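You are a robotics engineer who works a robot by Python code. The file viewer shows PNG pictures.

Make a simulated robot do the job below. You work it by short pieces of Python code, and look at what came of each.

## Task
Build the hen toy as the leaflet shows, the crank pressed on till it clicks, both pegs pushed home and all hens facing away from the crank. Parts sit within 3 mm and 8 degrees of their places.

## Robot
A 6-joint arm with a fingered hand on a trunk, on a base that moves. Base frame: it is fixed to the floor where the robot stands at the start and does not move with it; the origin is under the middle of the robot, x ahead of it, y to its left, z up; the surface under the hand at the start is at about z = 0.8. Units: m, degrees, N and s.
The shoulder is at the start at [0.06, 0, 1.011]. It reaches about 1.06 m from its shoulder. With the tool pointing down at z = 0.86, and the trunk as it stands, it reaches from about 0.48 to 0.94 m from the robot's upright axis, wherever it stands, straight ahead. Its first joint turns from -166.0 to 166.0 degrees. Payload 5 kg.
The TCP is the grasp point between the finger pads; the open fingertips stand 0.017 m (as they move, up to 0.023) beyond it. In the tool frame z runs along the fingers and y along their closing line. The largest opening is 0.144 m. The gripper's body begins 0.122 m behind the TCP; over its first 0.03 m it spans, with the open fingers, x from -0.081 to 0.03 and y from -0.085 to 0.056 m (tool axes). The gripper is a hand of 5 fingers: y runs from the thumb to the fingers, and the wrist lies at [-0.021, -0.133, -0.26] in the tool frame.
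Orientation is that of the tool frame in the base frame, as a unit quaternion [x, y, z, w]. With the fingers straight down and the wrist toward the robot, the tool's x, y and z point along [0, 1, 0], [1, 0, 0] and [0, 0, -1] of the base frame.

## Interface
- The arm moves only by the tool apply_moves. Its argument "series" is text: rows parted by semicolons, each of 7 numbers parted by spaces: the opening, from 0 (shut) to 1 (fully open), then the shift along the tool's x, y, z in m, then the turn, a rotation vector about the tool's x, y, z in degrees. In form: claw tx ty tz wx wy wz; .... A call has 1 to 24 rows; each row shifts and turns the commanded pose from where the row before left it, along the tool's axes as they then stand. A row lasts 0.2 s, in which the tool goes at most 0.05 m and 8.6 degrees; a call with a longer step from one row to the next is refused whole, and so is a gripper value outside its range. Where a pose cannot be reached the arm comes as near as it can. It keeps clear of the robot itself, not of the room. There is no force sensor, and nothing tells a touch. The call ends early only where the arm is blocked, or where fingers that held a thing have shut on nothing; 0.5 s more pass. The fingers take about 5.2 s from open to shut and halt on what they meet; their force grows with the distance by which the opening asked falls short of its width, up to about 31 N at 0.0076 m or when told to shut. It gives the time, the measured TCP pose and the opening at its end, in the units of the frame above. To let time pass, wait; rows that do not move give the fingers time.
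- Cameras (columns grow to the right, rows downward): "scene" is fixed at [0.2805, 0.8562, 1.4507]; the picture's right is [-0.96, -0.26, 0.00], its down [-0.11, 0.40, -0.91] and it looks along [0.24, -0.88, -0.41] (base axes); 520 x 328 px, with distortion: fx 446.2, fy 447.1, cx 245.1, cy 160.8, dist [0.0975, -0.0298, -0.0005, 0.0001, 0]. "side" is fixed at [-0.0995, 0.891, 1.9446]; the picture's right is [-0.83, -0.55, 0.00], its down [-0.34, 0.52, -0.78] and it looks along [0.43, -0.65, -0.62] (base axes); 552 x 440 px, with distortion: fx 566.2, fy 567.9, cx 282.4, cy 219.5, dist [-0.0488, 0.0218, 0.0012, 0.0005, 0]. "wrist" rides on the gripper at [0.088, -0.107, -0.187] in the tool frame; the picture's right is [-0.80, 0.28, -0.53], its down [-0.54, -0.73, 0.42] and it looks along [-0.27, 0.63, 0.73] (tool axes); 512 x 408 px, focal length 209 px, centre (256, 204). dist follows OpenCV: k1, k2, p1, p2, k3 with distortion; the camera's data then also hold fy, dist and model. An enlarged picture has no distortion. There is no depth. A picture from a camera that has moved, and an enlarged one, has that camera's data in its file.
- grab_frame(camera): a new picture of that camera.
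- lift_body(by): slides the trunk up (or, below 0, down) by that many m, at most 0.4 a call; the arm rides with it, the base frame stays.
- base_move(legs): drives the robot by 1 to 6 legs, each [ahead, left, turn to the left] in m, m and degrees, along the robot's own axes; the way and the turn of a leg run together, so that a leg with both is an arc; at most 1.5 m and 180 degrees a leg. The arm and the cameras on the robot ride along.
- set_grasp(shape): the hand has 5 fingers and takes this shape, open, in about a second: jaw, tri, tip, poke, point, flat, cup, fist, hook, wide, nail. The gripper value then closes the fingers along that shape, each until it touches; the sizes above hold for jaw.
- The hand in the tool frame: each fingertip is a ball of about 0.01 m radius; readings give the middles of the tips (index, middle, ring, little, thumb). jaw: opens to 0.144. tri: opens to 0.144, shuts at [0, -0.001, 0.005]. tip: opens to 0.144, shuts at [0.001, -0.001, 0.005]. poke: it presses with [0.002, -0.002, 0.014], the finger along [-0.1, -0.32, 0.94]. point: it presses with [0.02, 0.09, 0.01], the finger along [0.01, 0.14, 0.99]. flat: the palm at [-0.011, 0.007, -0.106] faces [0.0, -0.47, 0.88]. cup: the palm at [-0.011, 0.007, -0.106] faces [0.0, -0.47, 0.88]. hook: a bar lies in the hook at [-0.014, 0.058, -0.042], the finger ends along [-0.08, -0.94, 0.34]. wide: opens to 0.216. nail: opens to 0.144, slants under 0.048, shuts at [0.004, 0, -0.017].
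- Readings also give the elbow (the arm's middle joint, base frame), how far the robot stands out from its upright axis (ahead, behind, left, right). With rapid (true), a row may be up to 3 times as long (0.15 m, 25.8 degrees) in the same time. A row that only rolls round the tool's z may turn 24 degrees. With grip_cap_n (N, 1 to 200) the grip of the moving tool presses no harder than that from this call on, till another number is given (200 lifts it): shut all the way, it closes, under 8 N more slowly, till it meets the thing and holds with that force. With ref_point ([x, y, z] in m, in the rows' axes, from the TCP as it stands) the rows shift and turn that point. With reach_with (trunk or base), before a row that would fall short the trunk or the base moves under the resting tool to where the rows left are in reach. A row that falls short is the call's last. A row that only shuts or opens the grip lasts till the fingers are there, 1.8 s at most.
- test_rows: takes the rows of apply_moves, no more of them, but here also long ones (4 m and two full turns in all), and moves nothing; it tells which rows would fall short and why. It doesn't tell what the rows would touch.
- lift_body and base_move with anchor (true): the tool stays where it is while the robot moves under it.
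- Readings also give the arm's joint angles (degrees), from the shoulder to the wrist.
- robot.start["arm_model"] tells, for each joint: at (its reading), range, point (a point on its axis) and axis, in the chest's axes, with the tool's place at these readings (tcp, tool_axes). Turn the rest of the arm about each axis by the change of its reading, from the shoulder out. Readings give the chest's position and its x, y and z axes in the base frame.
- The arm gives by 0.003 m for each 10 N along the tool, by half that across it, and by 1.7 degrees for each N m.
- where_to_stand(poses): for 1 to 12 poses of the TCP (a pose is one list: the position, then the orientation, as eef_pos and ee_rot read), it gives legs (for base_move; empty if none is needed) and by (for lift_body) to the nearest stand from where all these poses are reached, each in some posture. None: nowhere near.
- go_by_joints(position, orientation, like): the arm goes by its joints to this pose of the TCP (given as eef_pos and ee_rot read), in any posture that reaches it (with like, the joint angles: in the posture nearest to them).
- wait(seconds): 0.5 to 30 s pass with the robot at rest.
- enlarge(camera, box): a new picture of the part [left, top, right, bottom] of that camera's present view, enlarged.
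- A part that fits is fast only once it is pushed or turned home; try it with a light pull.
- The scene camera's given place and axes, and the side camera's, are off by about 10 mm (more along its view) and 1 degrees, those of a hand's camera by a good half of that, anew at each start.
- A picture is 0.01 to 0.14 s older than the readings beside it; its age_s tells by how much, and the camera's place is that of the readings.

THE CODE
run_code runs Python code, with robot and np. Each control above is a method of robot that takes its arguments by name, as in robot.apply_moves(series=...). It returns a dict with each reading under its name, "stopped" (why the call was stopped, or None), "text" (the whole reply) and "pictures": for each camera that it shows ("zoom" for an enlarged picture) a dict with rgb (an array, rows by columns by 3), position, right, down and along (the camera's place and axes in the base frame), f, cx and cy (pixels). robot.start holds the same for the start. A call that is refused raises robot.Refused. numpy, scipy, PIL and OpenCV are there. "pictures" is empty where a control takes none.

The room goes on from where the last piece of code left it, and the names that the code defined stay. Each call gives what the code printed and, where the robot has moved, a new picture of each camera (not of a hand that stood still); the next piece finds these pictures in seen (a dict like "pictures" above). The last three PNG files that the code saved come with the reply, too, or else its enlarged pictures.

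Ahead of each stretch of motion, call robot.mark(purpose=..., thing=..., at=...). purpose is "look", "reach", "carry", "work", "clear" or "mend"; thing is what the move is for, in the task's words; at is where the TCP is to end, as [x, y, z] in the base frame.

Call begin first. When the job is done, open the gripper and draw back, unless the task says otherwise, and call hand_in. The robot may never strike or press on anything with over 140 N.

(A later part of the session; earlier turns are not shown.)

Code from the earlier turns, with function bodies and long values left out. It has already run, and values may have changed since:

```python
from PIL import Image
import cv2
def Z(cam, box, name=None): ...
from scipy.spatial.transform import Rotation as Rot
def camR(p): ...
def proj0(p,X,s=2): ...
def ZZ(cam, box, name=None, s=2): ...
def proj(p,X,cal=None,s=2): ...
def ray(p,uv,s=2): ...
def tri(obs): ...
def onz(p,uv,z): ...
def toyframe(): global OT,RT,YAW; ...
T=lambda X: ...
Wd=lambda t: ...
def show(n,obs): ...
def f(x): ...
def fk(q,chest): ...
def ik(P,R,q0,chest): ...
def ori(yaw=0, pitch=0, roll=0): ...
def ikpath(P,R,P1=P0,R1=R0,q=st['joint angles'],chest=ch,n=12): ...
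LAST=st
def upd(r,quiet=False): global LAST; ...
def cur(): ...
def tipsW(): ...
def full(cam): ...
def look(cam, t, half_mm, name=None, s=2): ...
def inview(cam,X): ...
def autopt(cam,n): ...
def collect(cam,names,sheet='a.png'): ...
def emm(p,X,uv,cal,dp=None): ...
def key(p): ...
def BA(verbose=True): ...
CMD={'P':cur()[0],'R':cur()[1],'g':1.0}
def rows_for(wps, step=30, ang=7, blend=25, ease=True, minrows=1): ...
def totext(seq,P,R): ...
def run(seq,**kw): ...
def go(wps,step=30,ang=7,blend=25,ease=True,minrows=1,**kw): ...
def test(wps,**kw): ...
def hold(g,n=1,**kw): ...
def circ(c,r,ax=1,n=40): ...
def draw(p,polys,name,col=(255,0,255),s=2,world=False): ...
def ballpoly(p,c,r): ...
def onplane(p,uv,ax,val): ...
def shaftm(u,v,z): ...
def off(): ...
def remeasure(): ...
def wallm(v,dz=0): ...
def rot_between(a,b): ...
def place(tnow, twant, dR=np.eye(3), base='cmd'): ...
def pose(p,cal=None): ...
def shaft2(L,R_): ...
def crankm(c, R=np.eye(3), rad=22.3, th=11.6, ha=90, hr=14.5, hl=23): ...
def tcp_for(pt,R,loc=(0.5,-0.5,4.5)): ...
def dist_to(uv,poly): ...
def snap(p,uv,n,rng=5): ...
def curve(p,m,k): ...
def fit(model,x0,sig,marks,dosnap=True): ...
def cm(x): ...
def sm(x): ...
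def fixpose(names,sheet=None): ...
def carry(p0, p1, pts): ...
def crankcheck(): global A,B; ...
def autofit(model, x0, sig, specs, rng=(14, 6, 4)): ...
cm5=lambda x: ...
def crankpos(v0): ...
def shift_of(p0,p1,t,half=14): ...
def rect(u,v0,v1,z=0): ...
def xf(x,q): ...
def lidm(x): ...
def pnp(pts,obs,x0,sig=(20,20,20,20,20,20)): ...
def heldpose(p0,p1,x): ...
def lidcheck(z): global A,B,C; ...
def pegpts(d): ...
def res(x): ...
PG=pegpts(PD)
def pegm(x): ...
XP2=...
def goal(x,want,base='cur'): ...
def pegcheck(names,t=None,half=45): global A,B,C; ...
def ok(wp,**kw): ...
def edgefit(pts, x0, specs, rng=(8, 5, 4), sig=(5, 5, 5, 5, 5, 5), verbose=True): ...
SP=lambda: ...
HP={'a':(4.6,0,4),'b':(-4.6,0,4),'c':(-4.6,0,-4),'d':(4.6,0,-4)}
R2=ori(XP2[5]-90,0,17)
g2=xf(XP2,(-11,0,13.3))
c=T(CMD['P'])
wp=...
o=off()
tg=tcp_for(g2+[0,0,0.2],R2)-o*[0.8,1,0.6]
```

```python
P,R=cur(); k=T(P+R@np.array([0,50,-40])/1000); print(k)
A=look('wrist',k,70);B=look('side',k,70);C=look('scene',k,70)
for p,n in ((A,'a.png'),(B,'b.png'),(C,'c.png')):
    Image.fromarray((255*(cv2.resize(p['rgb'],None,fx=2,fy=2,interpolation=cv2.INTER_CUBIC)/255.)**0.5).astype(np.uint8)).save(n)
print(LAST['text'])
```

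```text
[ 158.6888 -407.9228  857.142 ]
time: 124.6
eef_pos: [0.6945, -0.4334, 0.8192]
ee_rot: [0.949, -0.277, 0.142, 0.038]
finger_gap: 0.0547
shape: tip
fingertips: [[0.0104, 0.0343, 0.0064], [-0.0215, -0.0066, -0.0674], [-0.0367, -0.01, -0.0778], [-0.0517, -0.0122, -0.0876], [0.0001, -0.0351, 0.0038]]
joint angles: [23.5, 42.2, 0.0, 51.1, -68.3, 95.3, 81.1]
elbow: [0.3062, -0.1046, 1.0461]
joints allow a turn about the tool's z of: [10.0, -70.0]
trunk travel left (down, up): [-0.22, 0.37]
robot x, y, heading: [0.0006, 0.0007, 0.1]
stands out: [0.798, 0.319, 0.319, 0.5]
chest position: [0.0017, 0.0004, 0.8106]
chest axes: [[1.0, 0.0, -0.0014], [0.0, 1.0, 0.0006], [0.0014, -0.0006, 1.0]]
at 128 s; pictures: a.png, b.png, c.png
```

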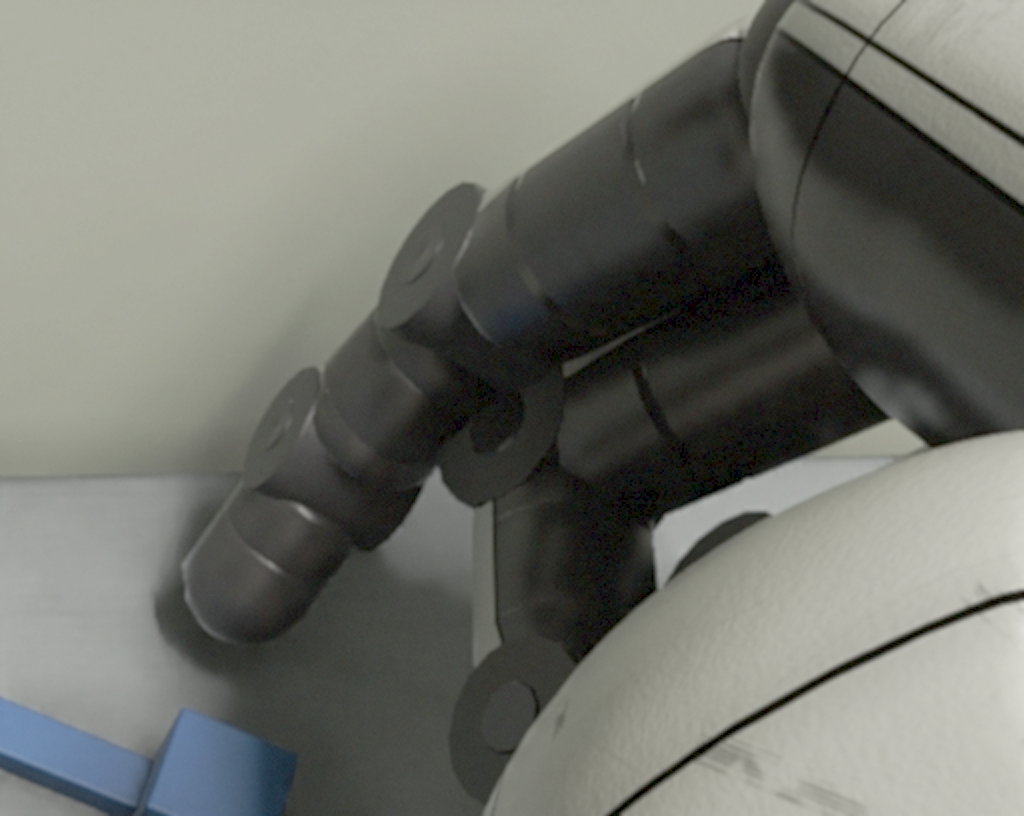

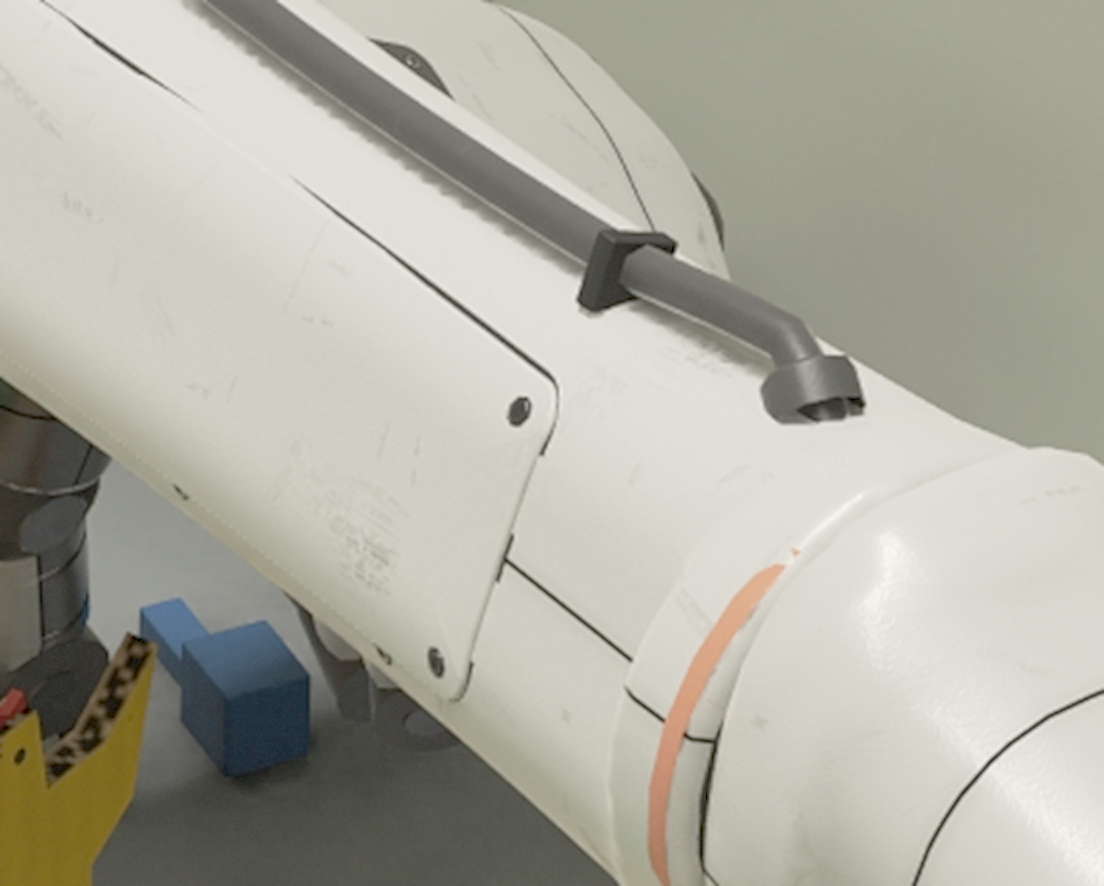

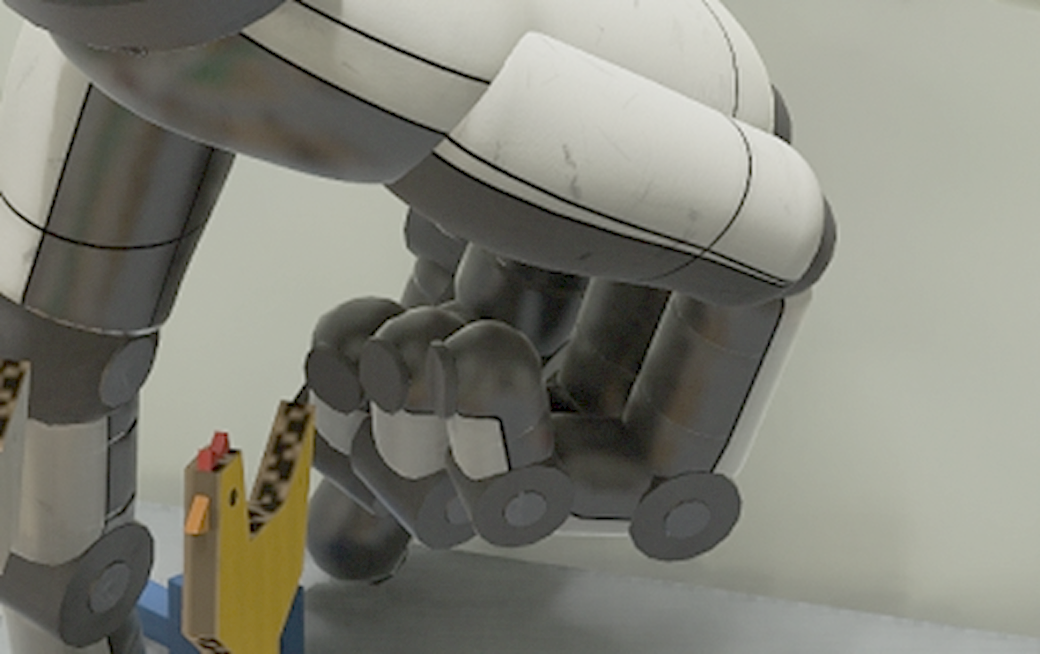

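```python
c=T(CMD['P'])
seq=rows_for([(c+[-1.5,-0.5,-1.2],None,None)],step=3)
seq+=[(seq[-1][0],seq[-1][1],0.15)]
run(seq)
t=T(tipsW()[[0,4]]); print((t-XP2[:3])@Rot.from_euler('z',XP2[5],degrees=True).as_matrix())
A=look('wrist',g2,45); draw(A,pegm(XP2),'a.png')
```

```text
t 129.8 stopped None TCP [ 191.8 -369.9  816.9] ypr [-118.8   -0.2   16.8] gap 0.0314 q [23.5, 41.9, 0.0, 51.8, -68.2, 94.9, 81.4] chest 0.8106
  tips [[6.2, 21.8, 4.2], [-16.5, -6.3, -80.2], [-35.0, -9.3, -88.9], [-52.5, -8.8, -96.9], [0.7, -12.3, 1.8]]
  off cmd [ 1.3  2.1 -1.4] [ 0.25 -0.18 -0.02]
[[ -7.279  -21.4     13.6672]
 [-13.2941  12.687   14.5101]]
at 130 s; pictures: scene, wrist, side, a.png
```

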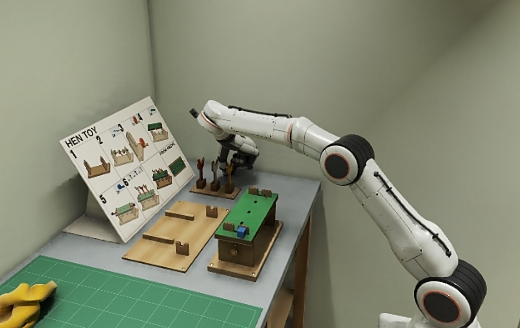

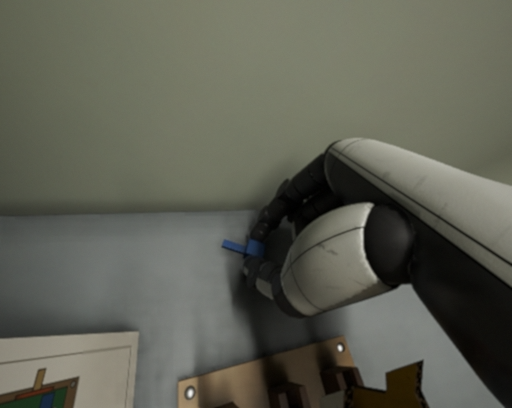

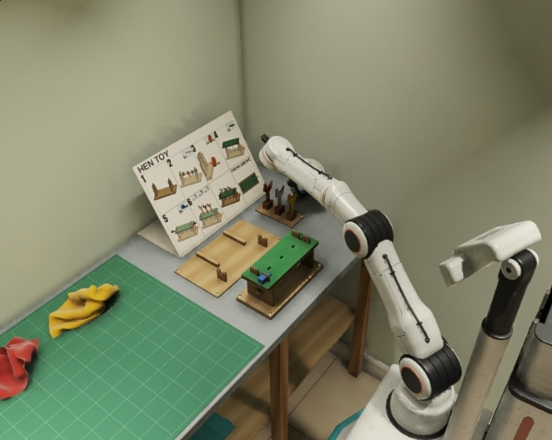

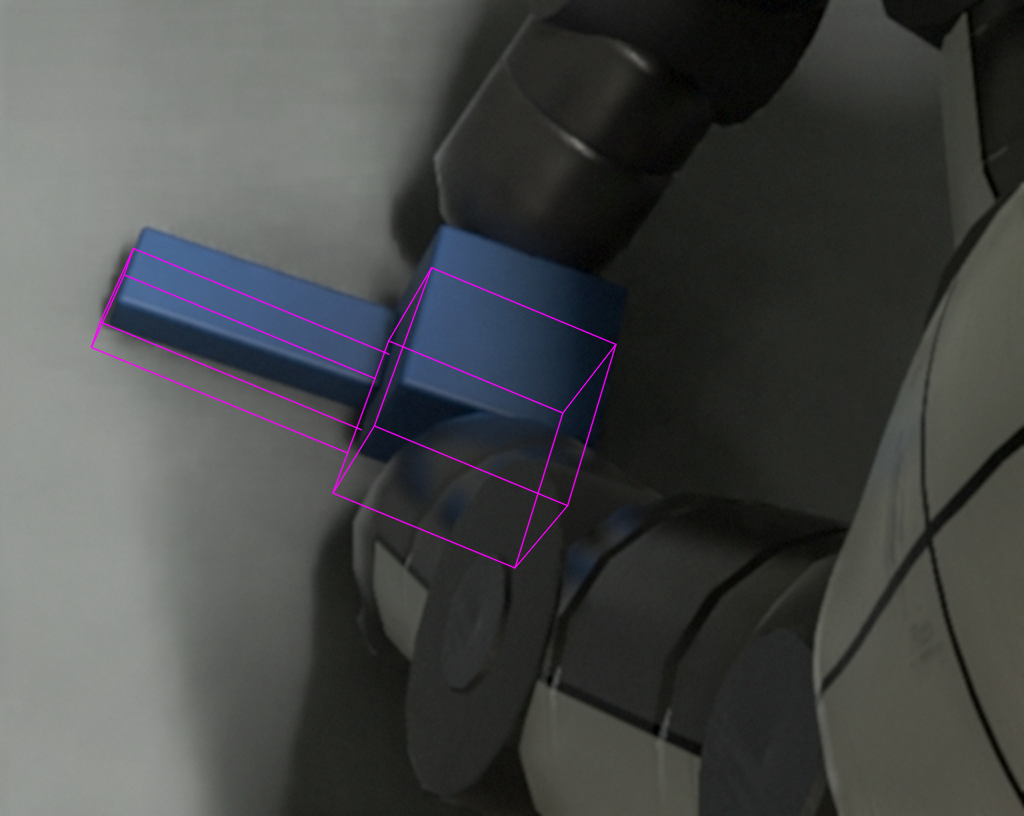

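```python
hold(0,1,grip_cap_n=8)
robot.mark(purpose='carry',thing='second peg',at=Wd((-22,-107,920)).tolist())
c=T(CMD['P'])
go([(c+[-2,0,25],None,None)],step=6)
fixpose(['H_nr'])
g=T(tipsW()[[0,4]]).mean(0)
A=look('wrist',g,45);B=look('side',g,50);C=look('scene',g,50)
for p,n in ((A,'a.png'),(B,'b.png'),(C,'c.png')): draw(p,[],n)
```

```text
t 130.5 stopped None TCP [ 191.9 -369.9  817.1] ypr [-118.9   -0.3   17.1] gap 0.0268 q [23.5, 41.9, 0.0, 51.8, -68.2, 94.9, 81.4] chest 0.8106
  tips [[2.2, 20.9, 3.7], [-13.0, -2.8, -82.8], [-35.8, -7.4, -92.9], [-51.4, -7.5, -100.0], [-1.2, -12.1, 2.6]]
  off cmd [ 1.4  2.1 -1.2] [0.31 0.05 0.02]
t 132.0 stopped None TCP [ 189.9 -370.1  839.6] ypr [-119.    -0.5   16.9] gap 0.0192 q [23.6, 42.0, 0.0, 48.4, -69.2, 98.2, 77.8] chest 0.8105
  tips [[1.2, 19.8, 5.3], [-11.6, -2.6, -83.3], [-35.8, -7.4, -92.9], [-51.4, -7.5, -100.0], [-3.7, -13.6, 3.0]]
  off cmd [ 1.4  1.9 -3.7] [ 0.48 -0.13  0.15]
pose fix ['H_nr'] [-0.1   0.53  0.12  0.07  0.02 -0.03] res [0.1 0.1]
at 132 s; pictures: scene, wrist, side, a.png, b.png, c.png
```

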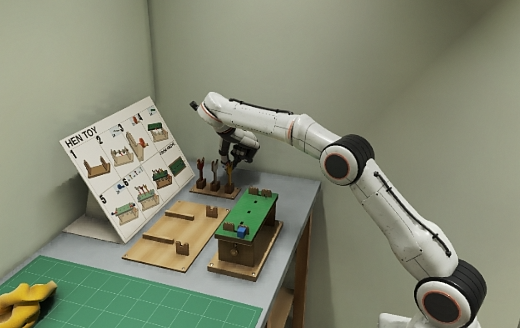

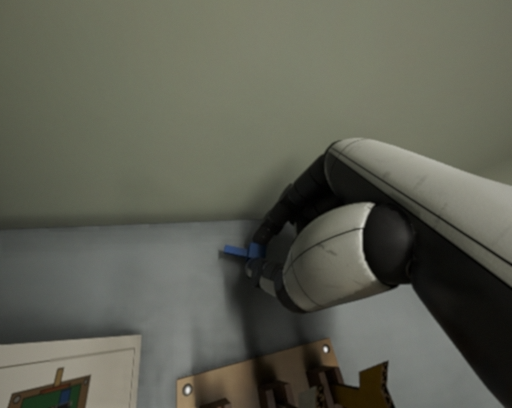

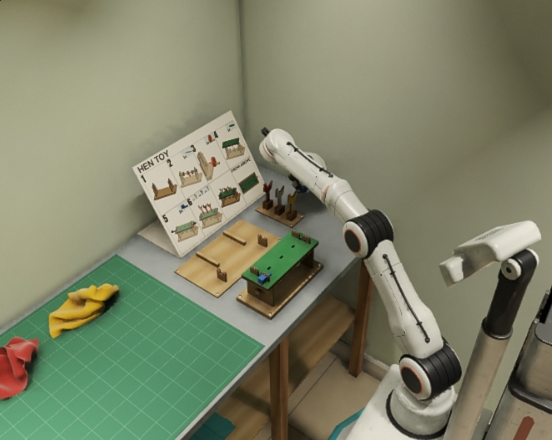

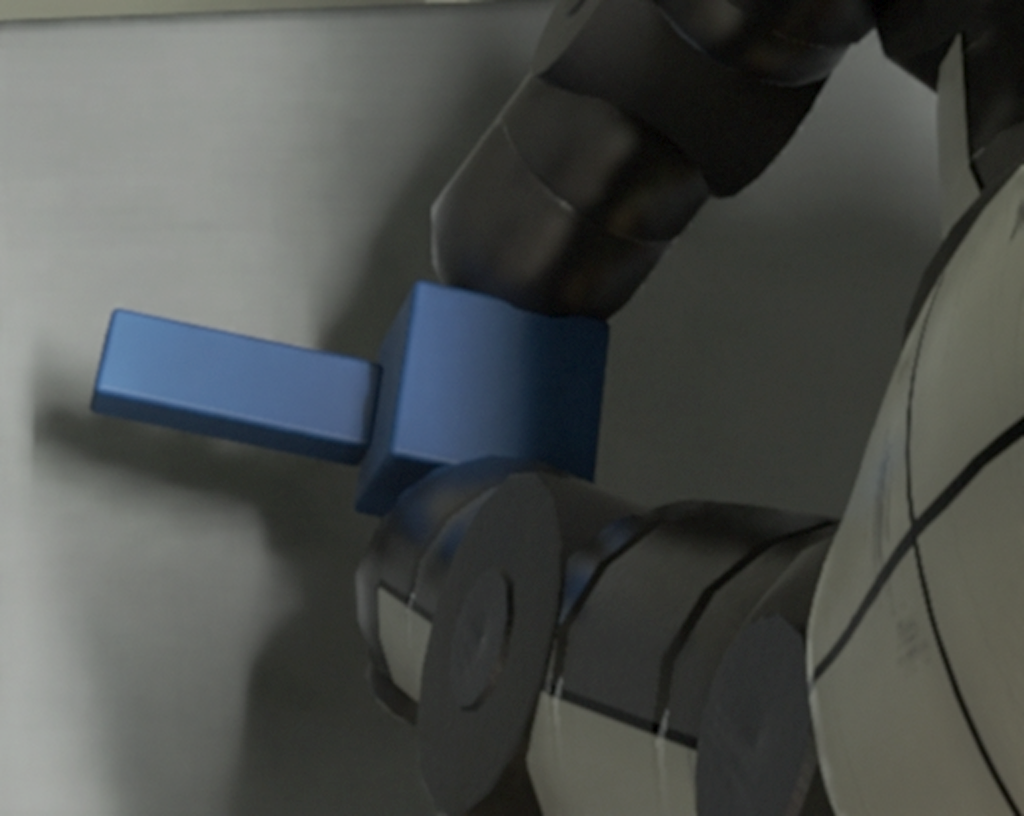

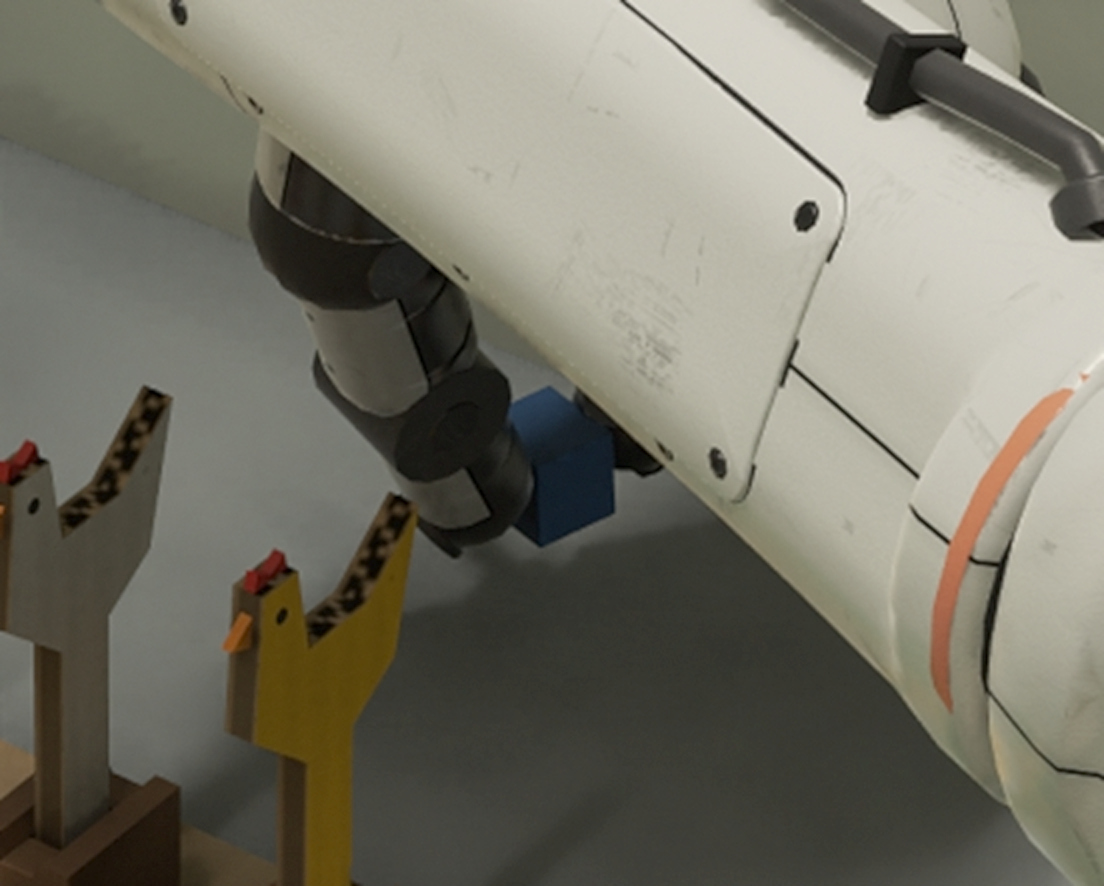

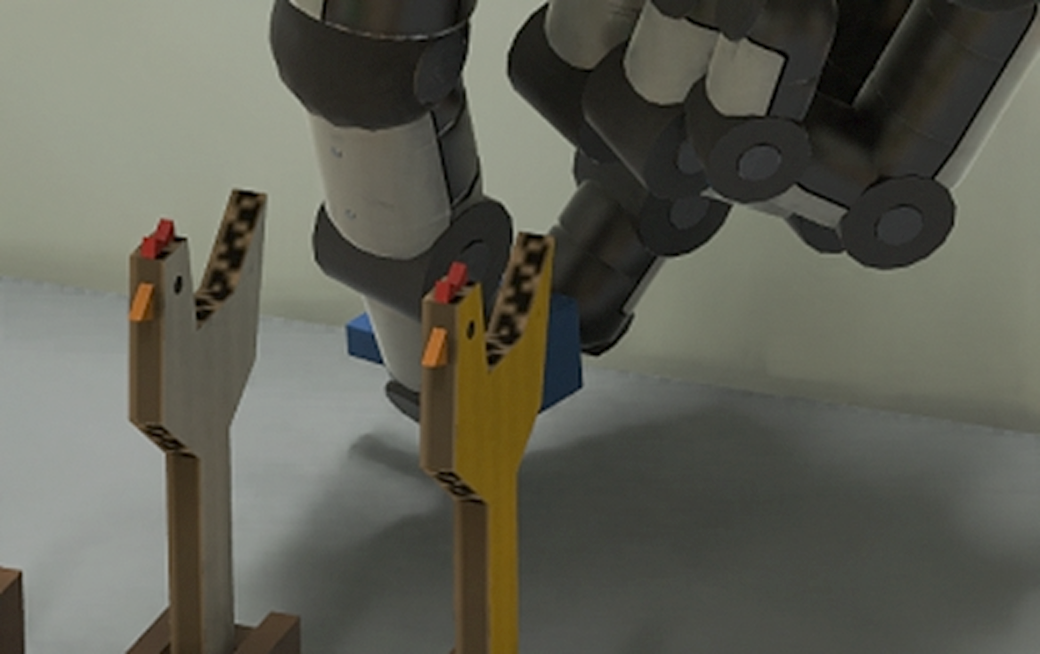

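```python
xp=pnp(PG,[(A,dict(c=(419,279),b=(611,321),d=(389,453),D=(354,512),r=(115,307),l=(95,391),L=(89,412))),(B,dict(c=(548,385),A=(541,548),B=(615,514))),(C,dict(l=(346,325),L=(348,355),B=(583,386)))],[202,-378,823,0,0,-18])
AP=A;XPH=xp.copy(); print('tips in peg frame',(T(tipsW()[[0,4]])-xp[:3])@Rot.from_euler('xyz',xp[3:],degrees=True).as_matrix())
tp,Rg=goal(xp,np.array([-18.05,-130,908,0,0,90])); print(tp)
c=T(CMD['P'])
wp=[((c[0]-25,c[1]+2,935),None,None),((50,-290,960),ori(-75,0,17),None),(tp+[5,-25,20],Rg,None),(tp,Rg,None)]
test(wp,step=24,ang=6.5,blend=40)
print(np.round([T(s[0]) for s in rows_for(wp,step=24,ang=6.5,blend=40)]))
```

```text
pose [ 197.76 -376.89  822.32   -3.05    2.05  -18.52] sd [0.06 0.09 0.12 0.35 0.33 0.24] 
res [1.  1.6 2.8 0.9 1.6 1.2 0.8 0.4 2.  1.9 0.9 0.8 2. ]
tips in peg frame [[-11.0063 -16.6402  11.1236]
 [-10.265   17.0633  14.0193]]
[ -21.0372 -140.2458  925.1034]
rows 24 q end [ 41.  -9.   0. 103.  10.  76. -51.] max dq [ 2.  7.  0. 10.  7.  8. 10.] min|q5| 59.0 wrist min v,z [-241. 1098.]
every row is in reach
fingertips at the last pose, as now bent (base frame): [[0.515, -0.192, 0.917], [0.488, -0.227, 0.997], [0.478, -0.251, 0.999], [0.473, -0.268, 1.001], [0.482, -0.189, 0.919]]
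[[ 185. -372.  856.]
 [ 179. -371.  878.]
 [ 173. -371.  901.]
 [ 165. -368.  919.]
 [ 153. -362.  932.]
 [ 139. -353.  940.]
 [ 123. -342.  944.]
 [ 107. -330.  947.]
 [  90. -319.  951.]
 [  74. -307.  955.]
 [  60. -295.  957.]
 [  49. -284.  958.]
 [  40. -271.  958.]
 [  34. -259.  956.]
 [  27. -247.  955.]
 [  21. -235.  953.]
 [  14. -223.  952.]
 [   8. -211.  951.]
 [   1. -198.  949.]
 [  -5. -186.  948.]
 [ -11. -174.  946.]
 [ -17. -160.  940.]
 [ -20. -147.  930.]
 [ -21. -140.  925.]]
at 132 s; pictures: scene, wrist, side
```

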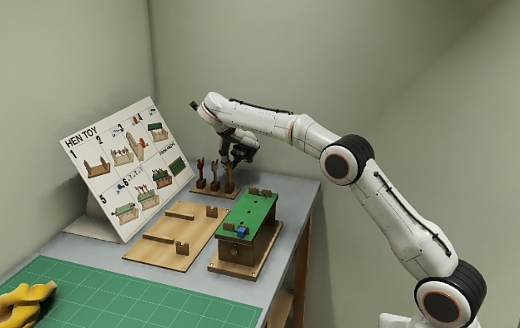

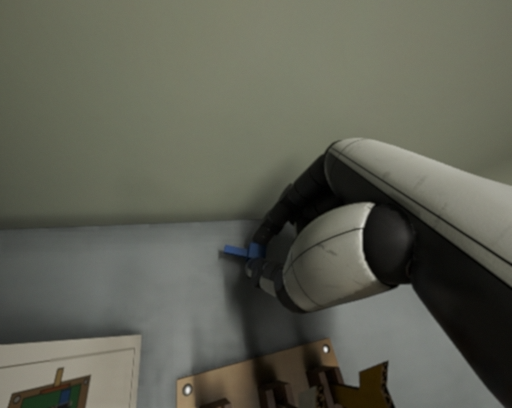

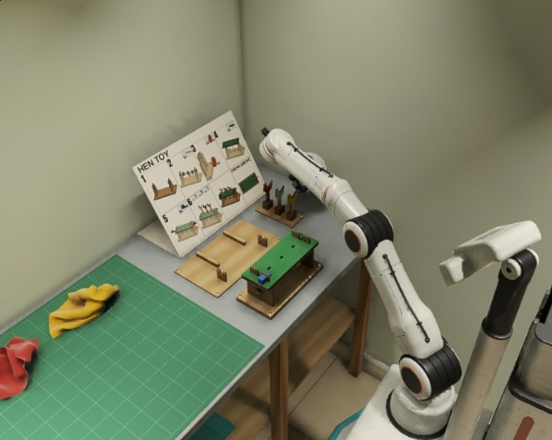

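```python
go(wp,step=24,ang=6.5,blend=40,grip_cap_n=7)
LMR=['B_nl','B_nr','T_nl','T_fl','T_fr','T_nr']
x=pegcheck(LMR,(-18,-118,912))
```

```text
t 137.9 stopped None TCP [ -21.9 -137.8  923.2] ypr [-10.5  -3.8  18.6] gap 0.0194 q [41.3, -9.1, 0.0, 104.1, 11.1, 75.1, -50.4] chest 0.811
  tips [[1.2, 19.8, 5.3], [-11.6, -2.6, -83.3], [-35.8, -7.4, -92.9], [-51.4, -7.5, -100.0], [-3.7, -13.6, 3.0]]
  off cmd [-0.8  2.5 -1.9] [-0.08  0.24  0.04]
pose fix ['B_nl', 'B_nr', 'T_nl', 'T_fl', 'T_fr', 'T_nr'] [-0.02  1.18 -0.48 -0.01 -0.01 -0.04] res [ 0.1  1.3 -1.3 -1.4 -0.2  0.1  0.4  0.   1.1 -0.  -0.4 -0. ]
predicted [ -16.09 -128.61  904.57   -0.05   -0.2    89.76]
at 138 s; pictures: scene, wrist, side, a.png, b.png, c.png
```

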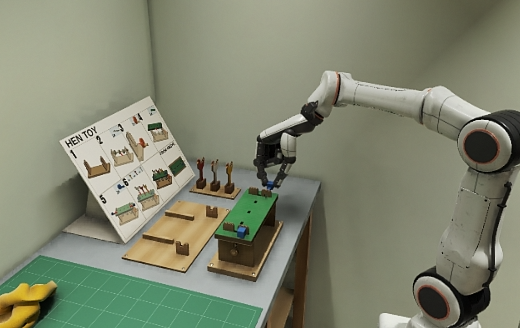

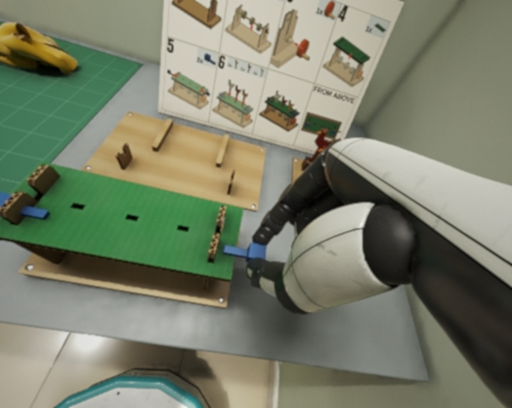

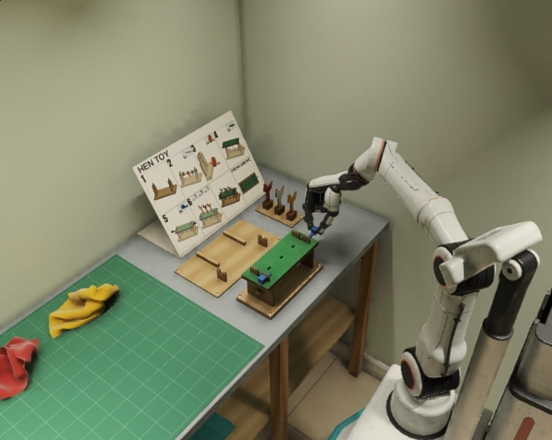

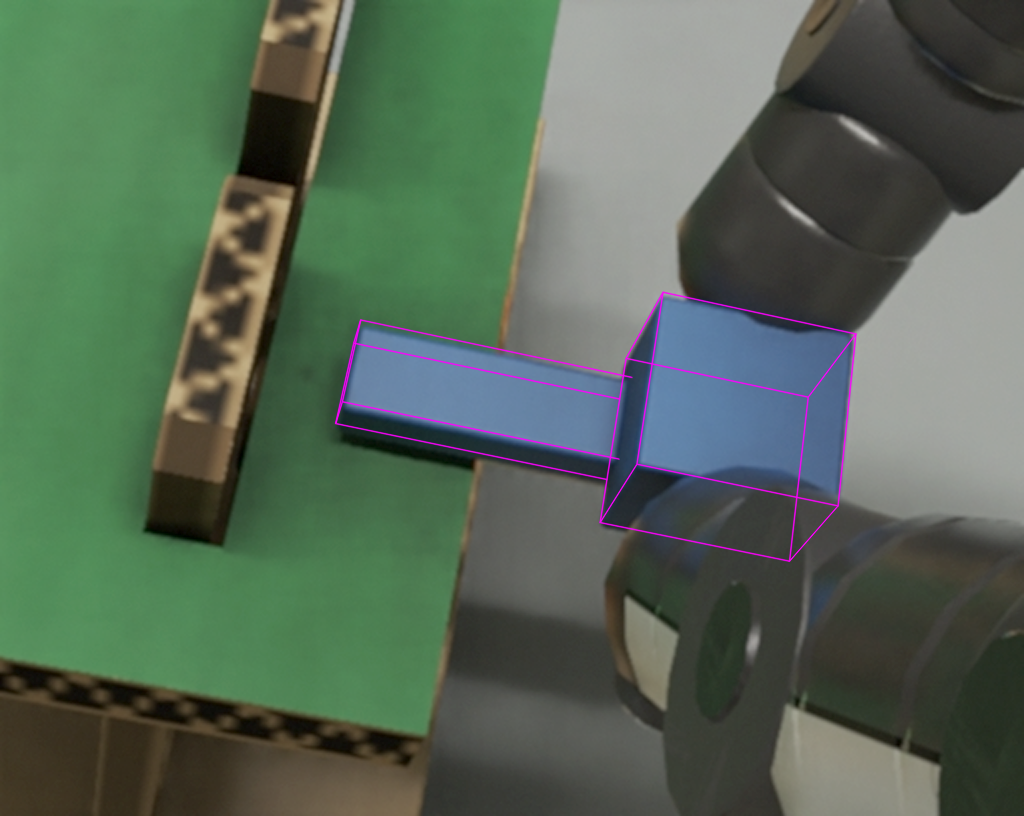

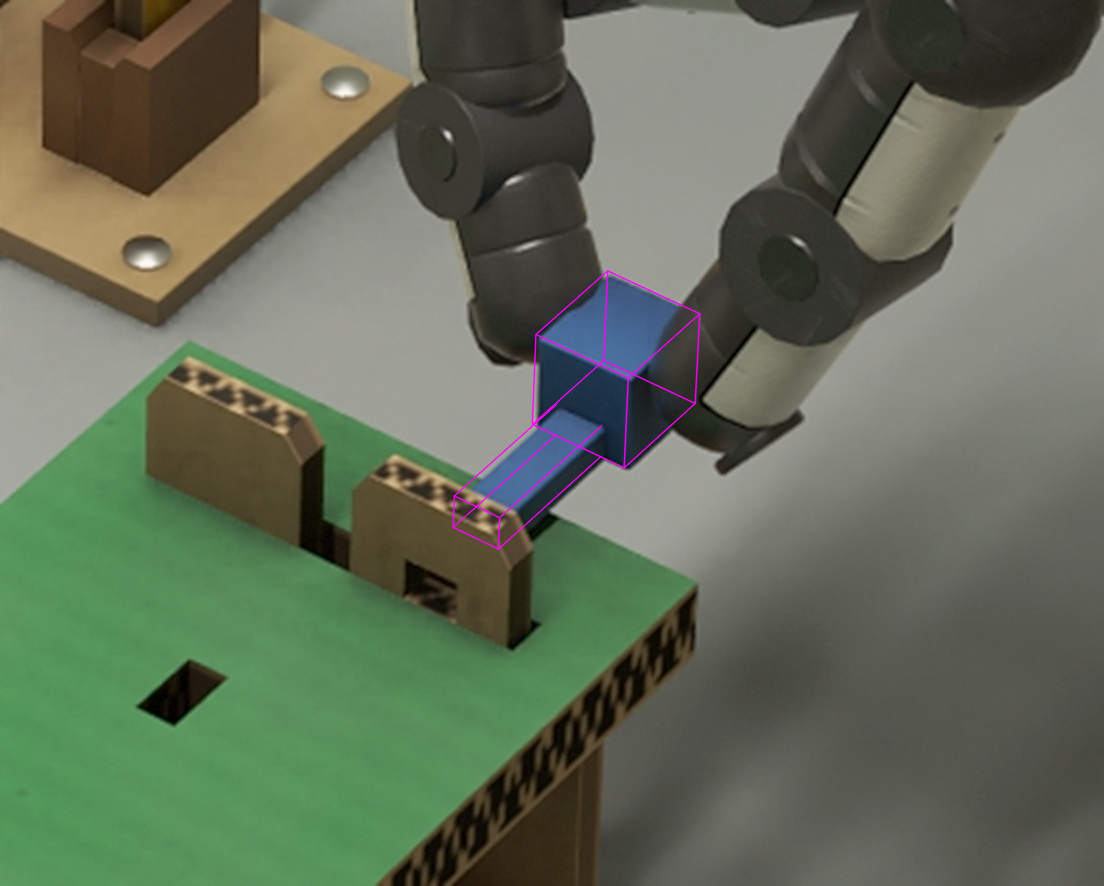

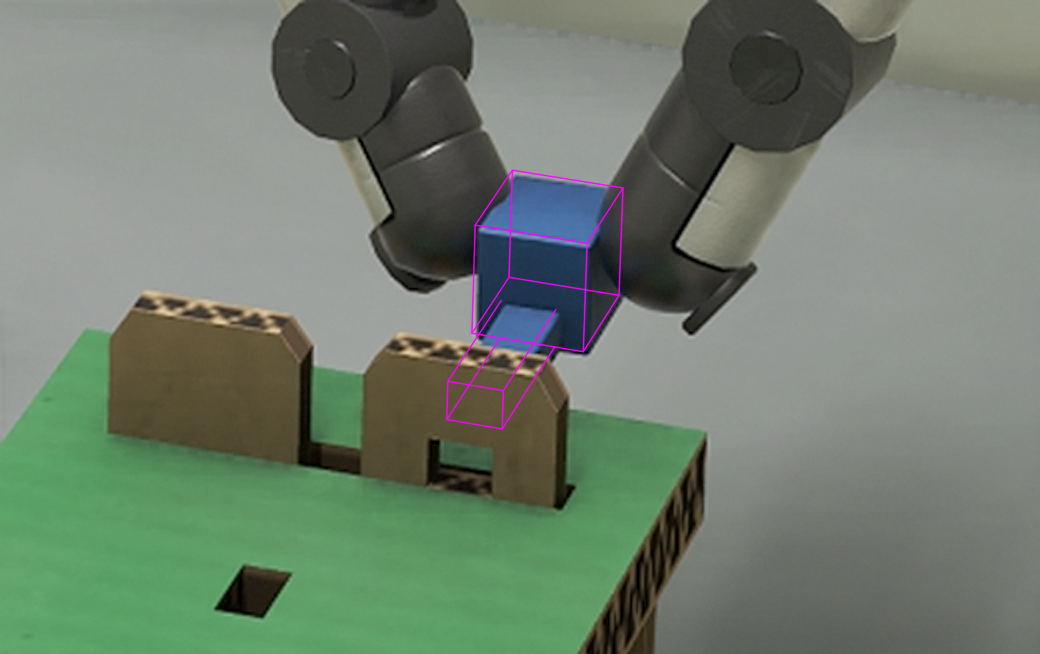

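```python
SP2=lambda:[(A,['ml','nr','lr','dc','dD',('b','a',.1,.7),('c','b',.05,.3)]),(B,['dc','ab',('D','A',.05,.5),'dD',('c','C',.4,.8),('m','l',.1,.6),('n','r',.3,.7)]),(C,['dc','ab',('D','A',.1,.7),'dD',('c','C',.5,.9)])]
xp=edgefit(PG,x+[-0.4,0,-0.3,0,0,0],SP2()); print('tip centre',xf(xp,(25,0,2.9)))
xh=edgefit(HP,[-18,-89.3,905.4,0,0,0],[(C,['ab','bc','da']),(B,['ab','bc','da'])],sig=(3,.5,3,.01,.01,.01))
show('thumb nail',[(B,(722,471)),(C,(689,333))]); show('index nail',[(B,(505,365)),(C,(420,293))])
show('lid corner',[(B,(698,583)),(C,(707,433)),(A,(429,738))])
draw(A,pegm(xp)+wallm(-94.4,-0.6)+wallm(-89.3,-0.6),'a.png');draw(B,pegm(xp),'b.png')
```

```text
edge pose [ -16.75 -128.95  903.82    1.66    0.6    89.04] sd [0.15 0.17 0.15 1.08 0.56 0.48]
{'wr:ml': 1.2, 'wr:nr': 0.7, 'wr:lr': 0.3, 'wr:dc': -0.1, 'wr:dD': 1.1, 'wr:ba': 0.5, 'wr:cb': -1.9, 'si:dc': 0.3, 'si:ab': -0.6, 'si:DA': -1.2, 'si:dD': -1.9, 'si:cC': -0.7, 'si:ml': -0.5, 'si:nr': 0.2, 'sc:dc': -1.0, 'sc:ab': -0.5, 'sc:DA': -0.2, 'sc:dD': -1.8, 'sc:cC': -0.8}
tip centre [ -16.2513 -103.9219  906.4527]
edge pose [-18.1  -89.44 905.32   0.    -0.    -0.  ] sd [0.21 0.39 0.32 0.02 0.02 0.02]
{'sc:ab': 0.0, 'sc:bc': 1.0, 'sc:da': 1.1, 'si:ab': -0.0, 'si:bc': 0.9, 'si:da': 1.6}
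thumb nail [ -37.4 -133.2  907.6] [0.7, 0.7]
index nail [   1.6 -136.   905.6] [1.1, 1.1]
lid corner [ -44.5 -117.2  901.6] [0.4, 1.1, 1.2]
at 138 s; pictures: a.png, b.png
```

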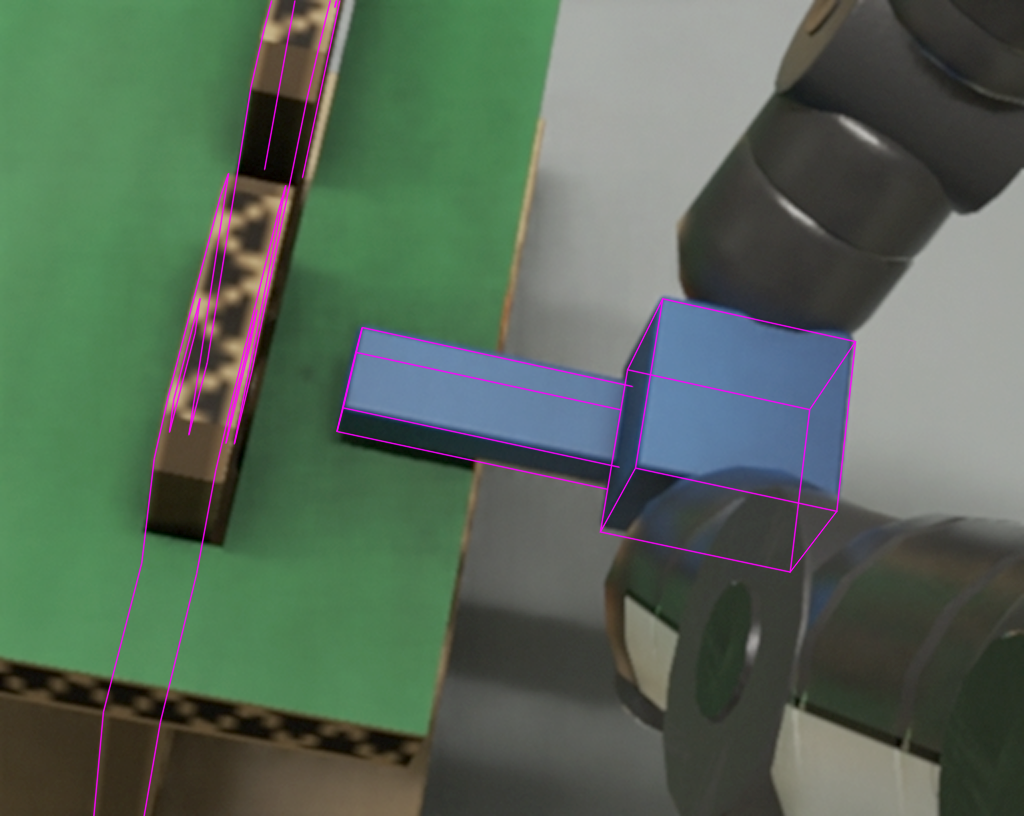

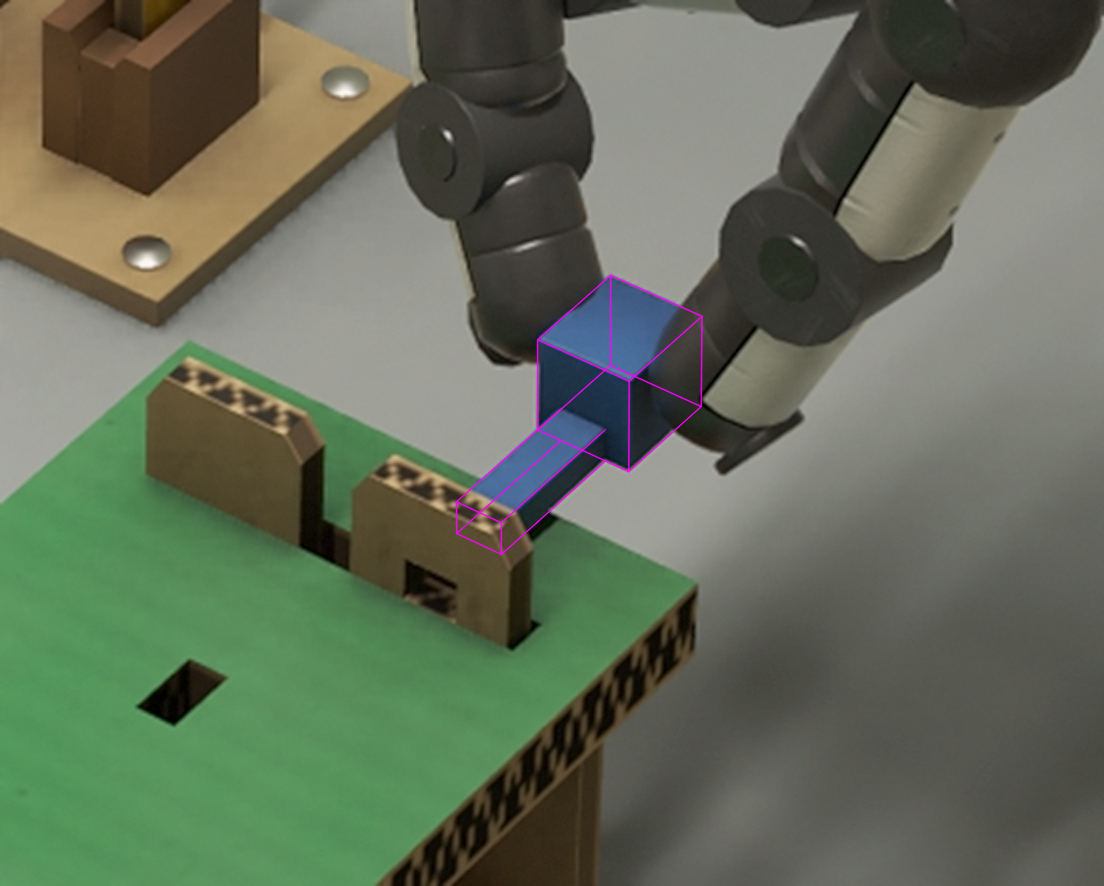

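```python
AP=A;XPH=xp.copy()
tp,Rg=goal(xp,np.array([-18.2,-121.6,902.65,0.5,0.3,89.8]),'cmd')
go([(tp,Rg,None)],step=2.5,ang=1.5)
x=pegcheck(LMR,(-18,-112,912))
xp=edgefit(PG,x,SP2(),verbose=False); print('tip centre',xf(xp,(25,0,2.9)),xf(x,(25,0,2.9)))
```

```text
t 139.3 stopped None TCP [ -22.9 -131.1  921.1] ypr [-9.5 -2.6 19.2] gap 0.0194 q [41.5, -10.2, 0.0, 105.7, 13.1, 74.7, -52.2] chest 0.811
  tips [[1.2, 19.8, 5.3], [-11.6, -2.6, -83.3], [-35.8, -7.4, -92.9], [-51.4, -7.5, -100.0], [-3.7, -13.6, 3.0]]
  off cmd [-0.1  1.9 -2.7] [-0.17  0.37 -0.17]
pose fix ['B_nl', 'B_nr', 'T_nl', 'T_fl', 'T_fr', 'T_nr'] [ 0.17  0.81  0.13 -0.01 -0.05 -0.07] res [-0.   1.1 -1.7 -2.1 -0.5 -0.1  0.4  0.3  1.2  0.1  0.2 -0.2]
predicted [ -18.84 -121.45  902.97    0.41    0.21   90.07]
edge pose [ -18.84 -121.45  903.18    0.64    0.09   90.36] sd [0.17 0.2  0.19 1.12 0.7  0.51]
tip centre [-18.9596 -96.4504 906.0353] [-18.8502 -96.4432 905.782 ]
at 139 s; pictures: scene, wrist, side, a.png, b.png, c.png
```

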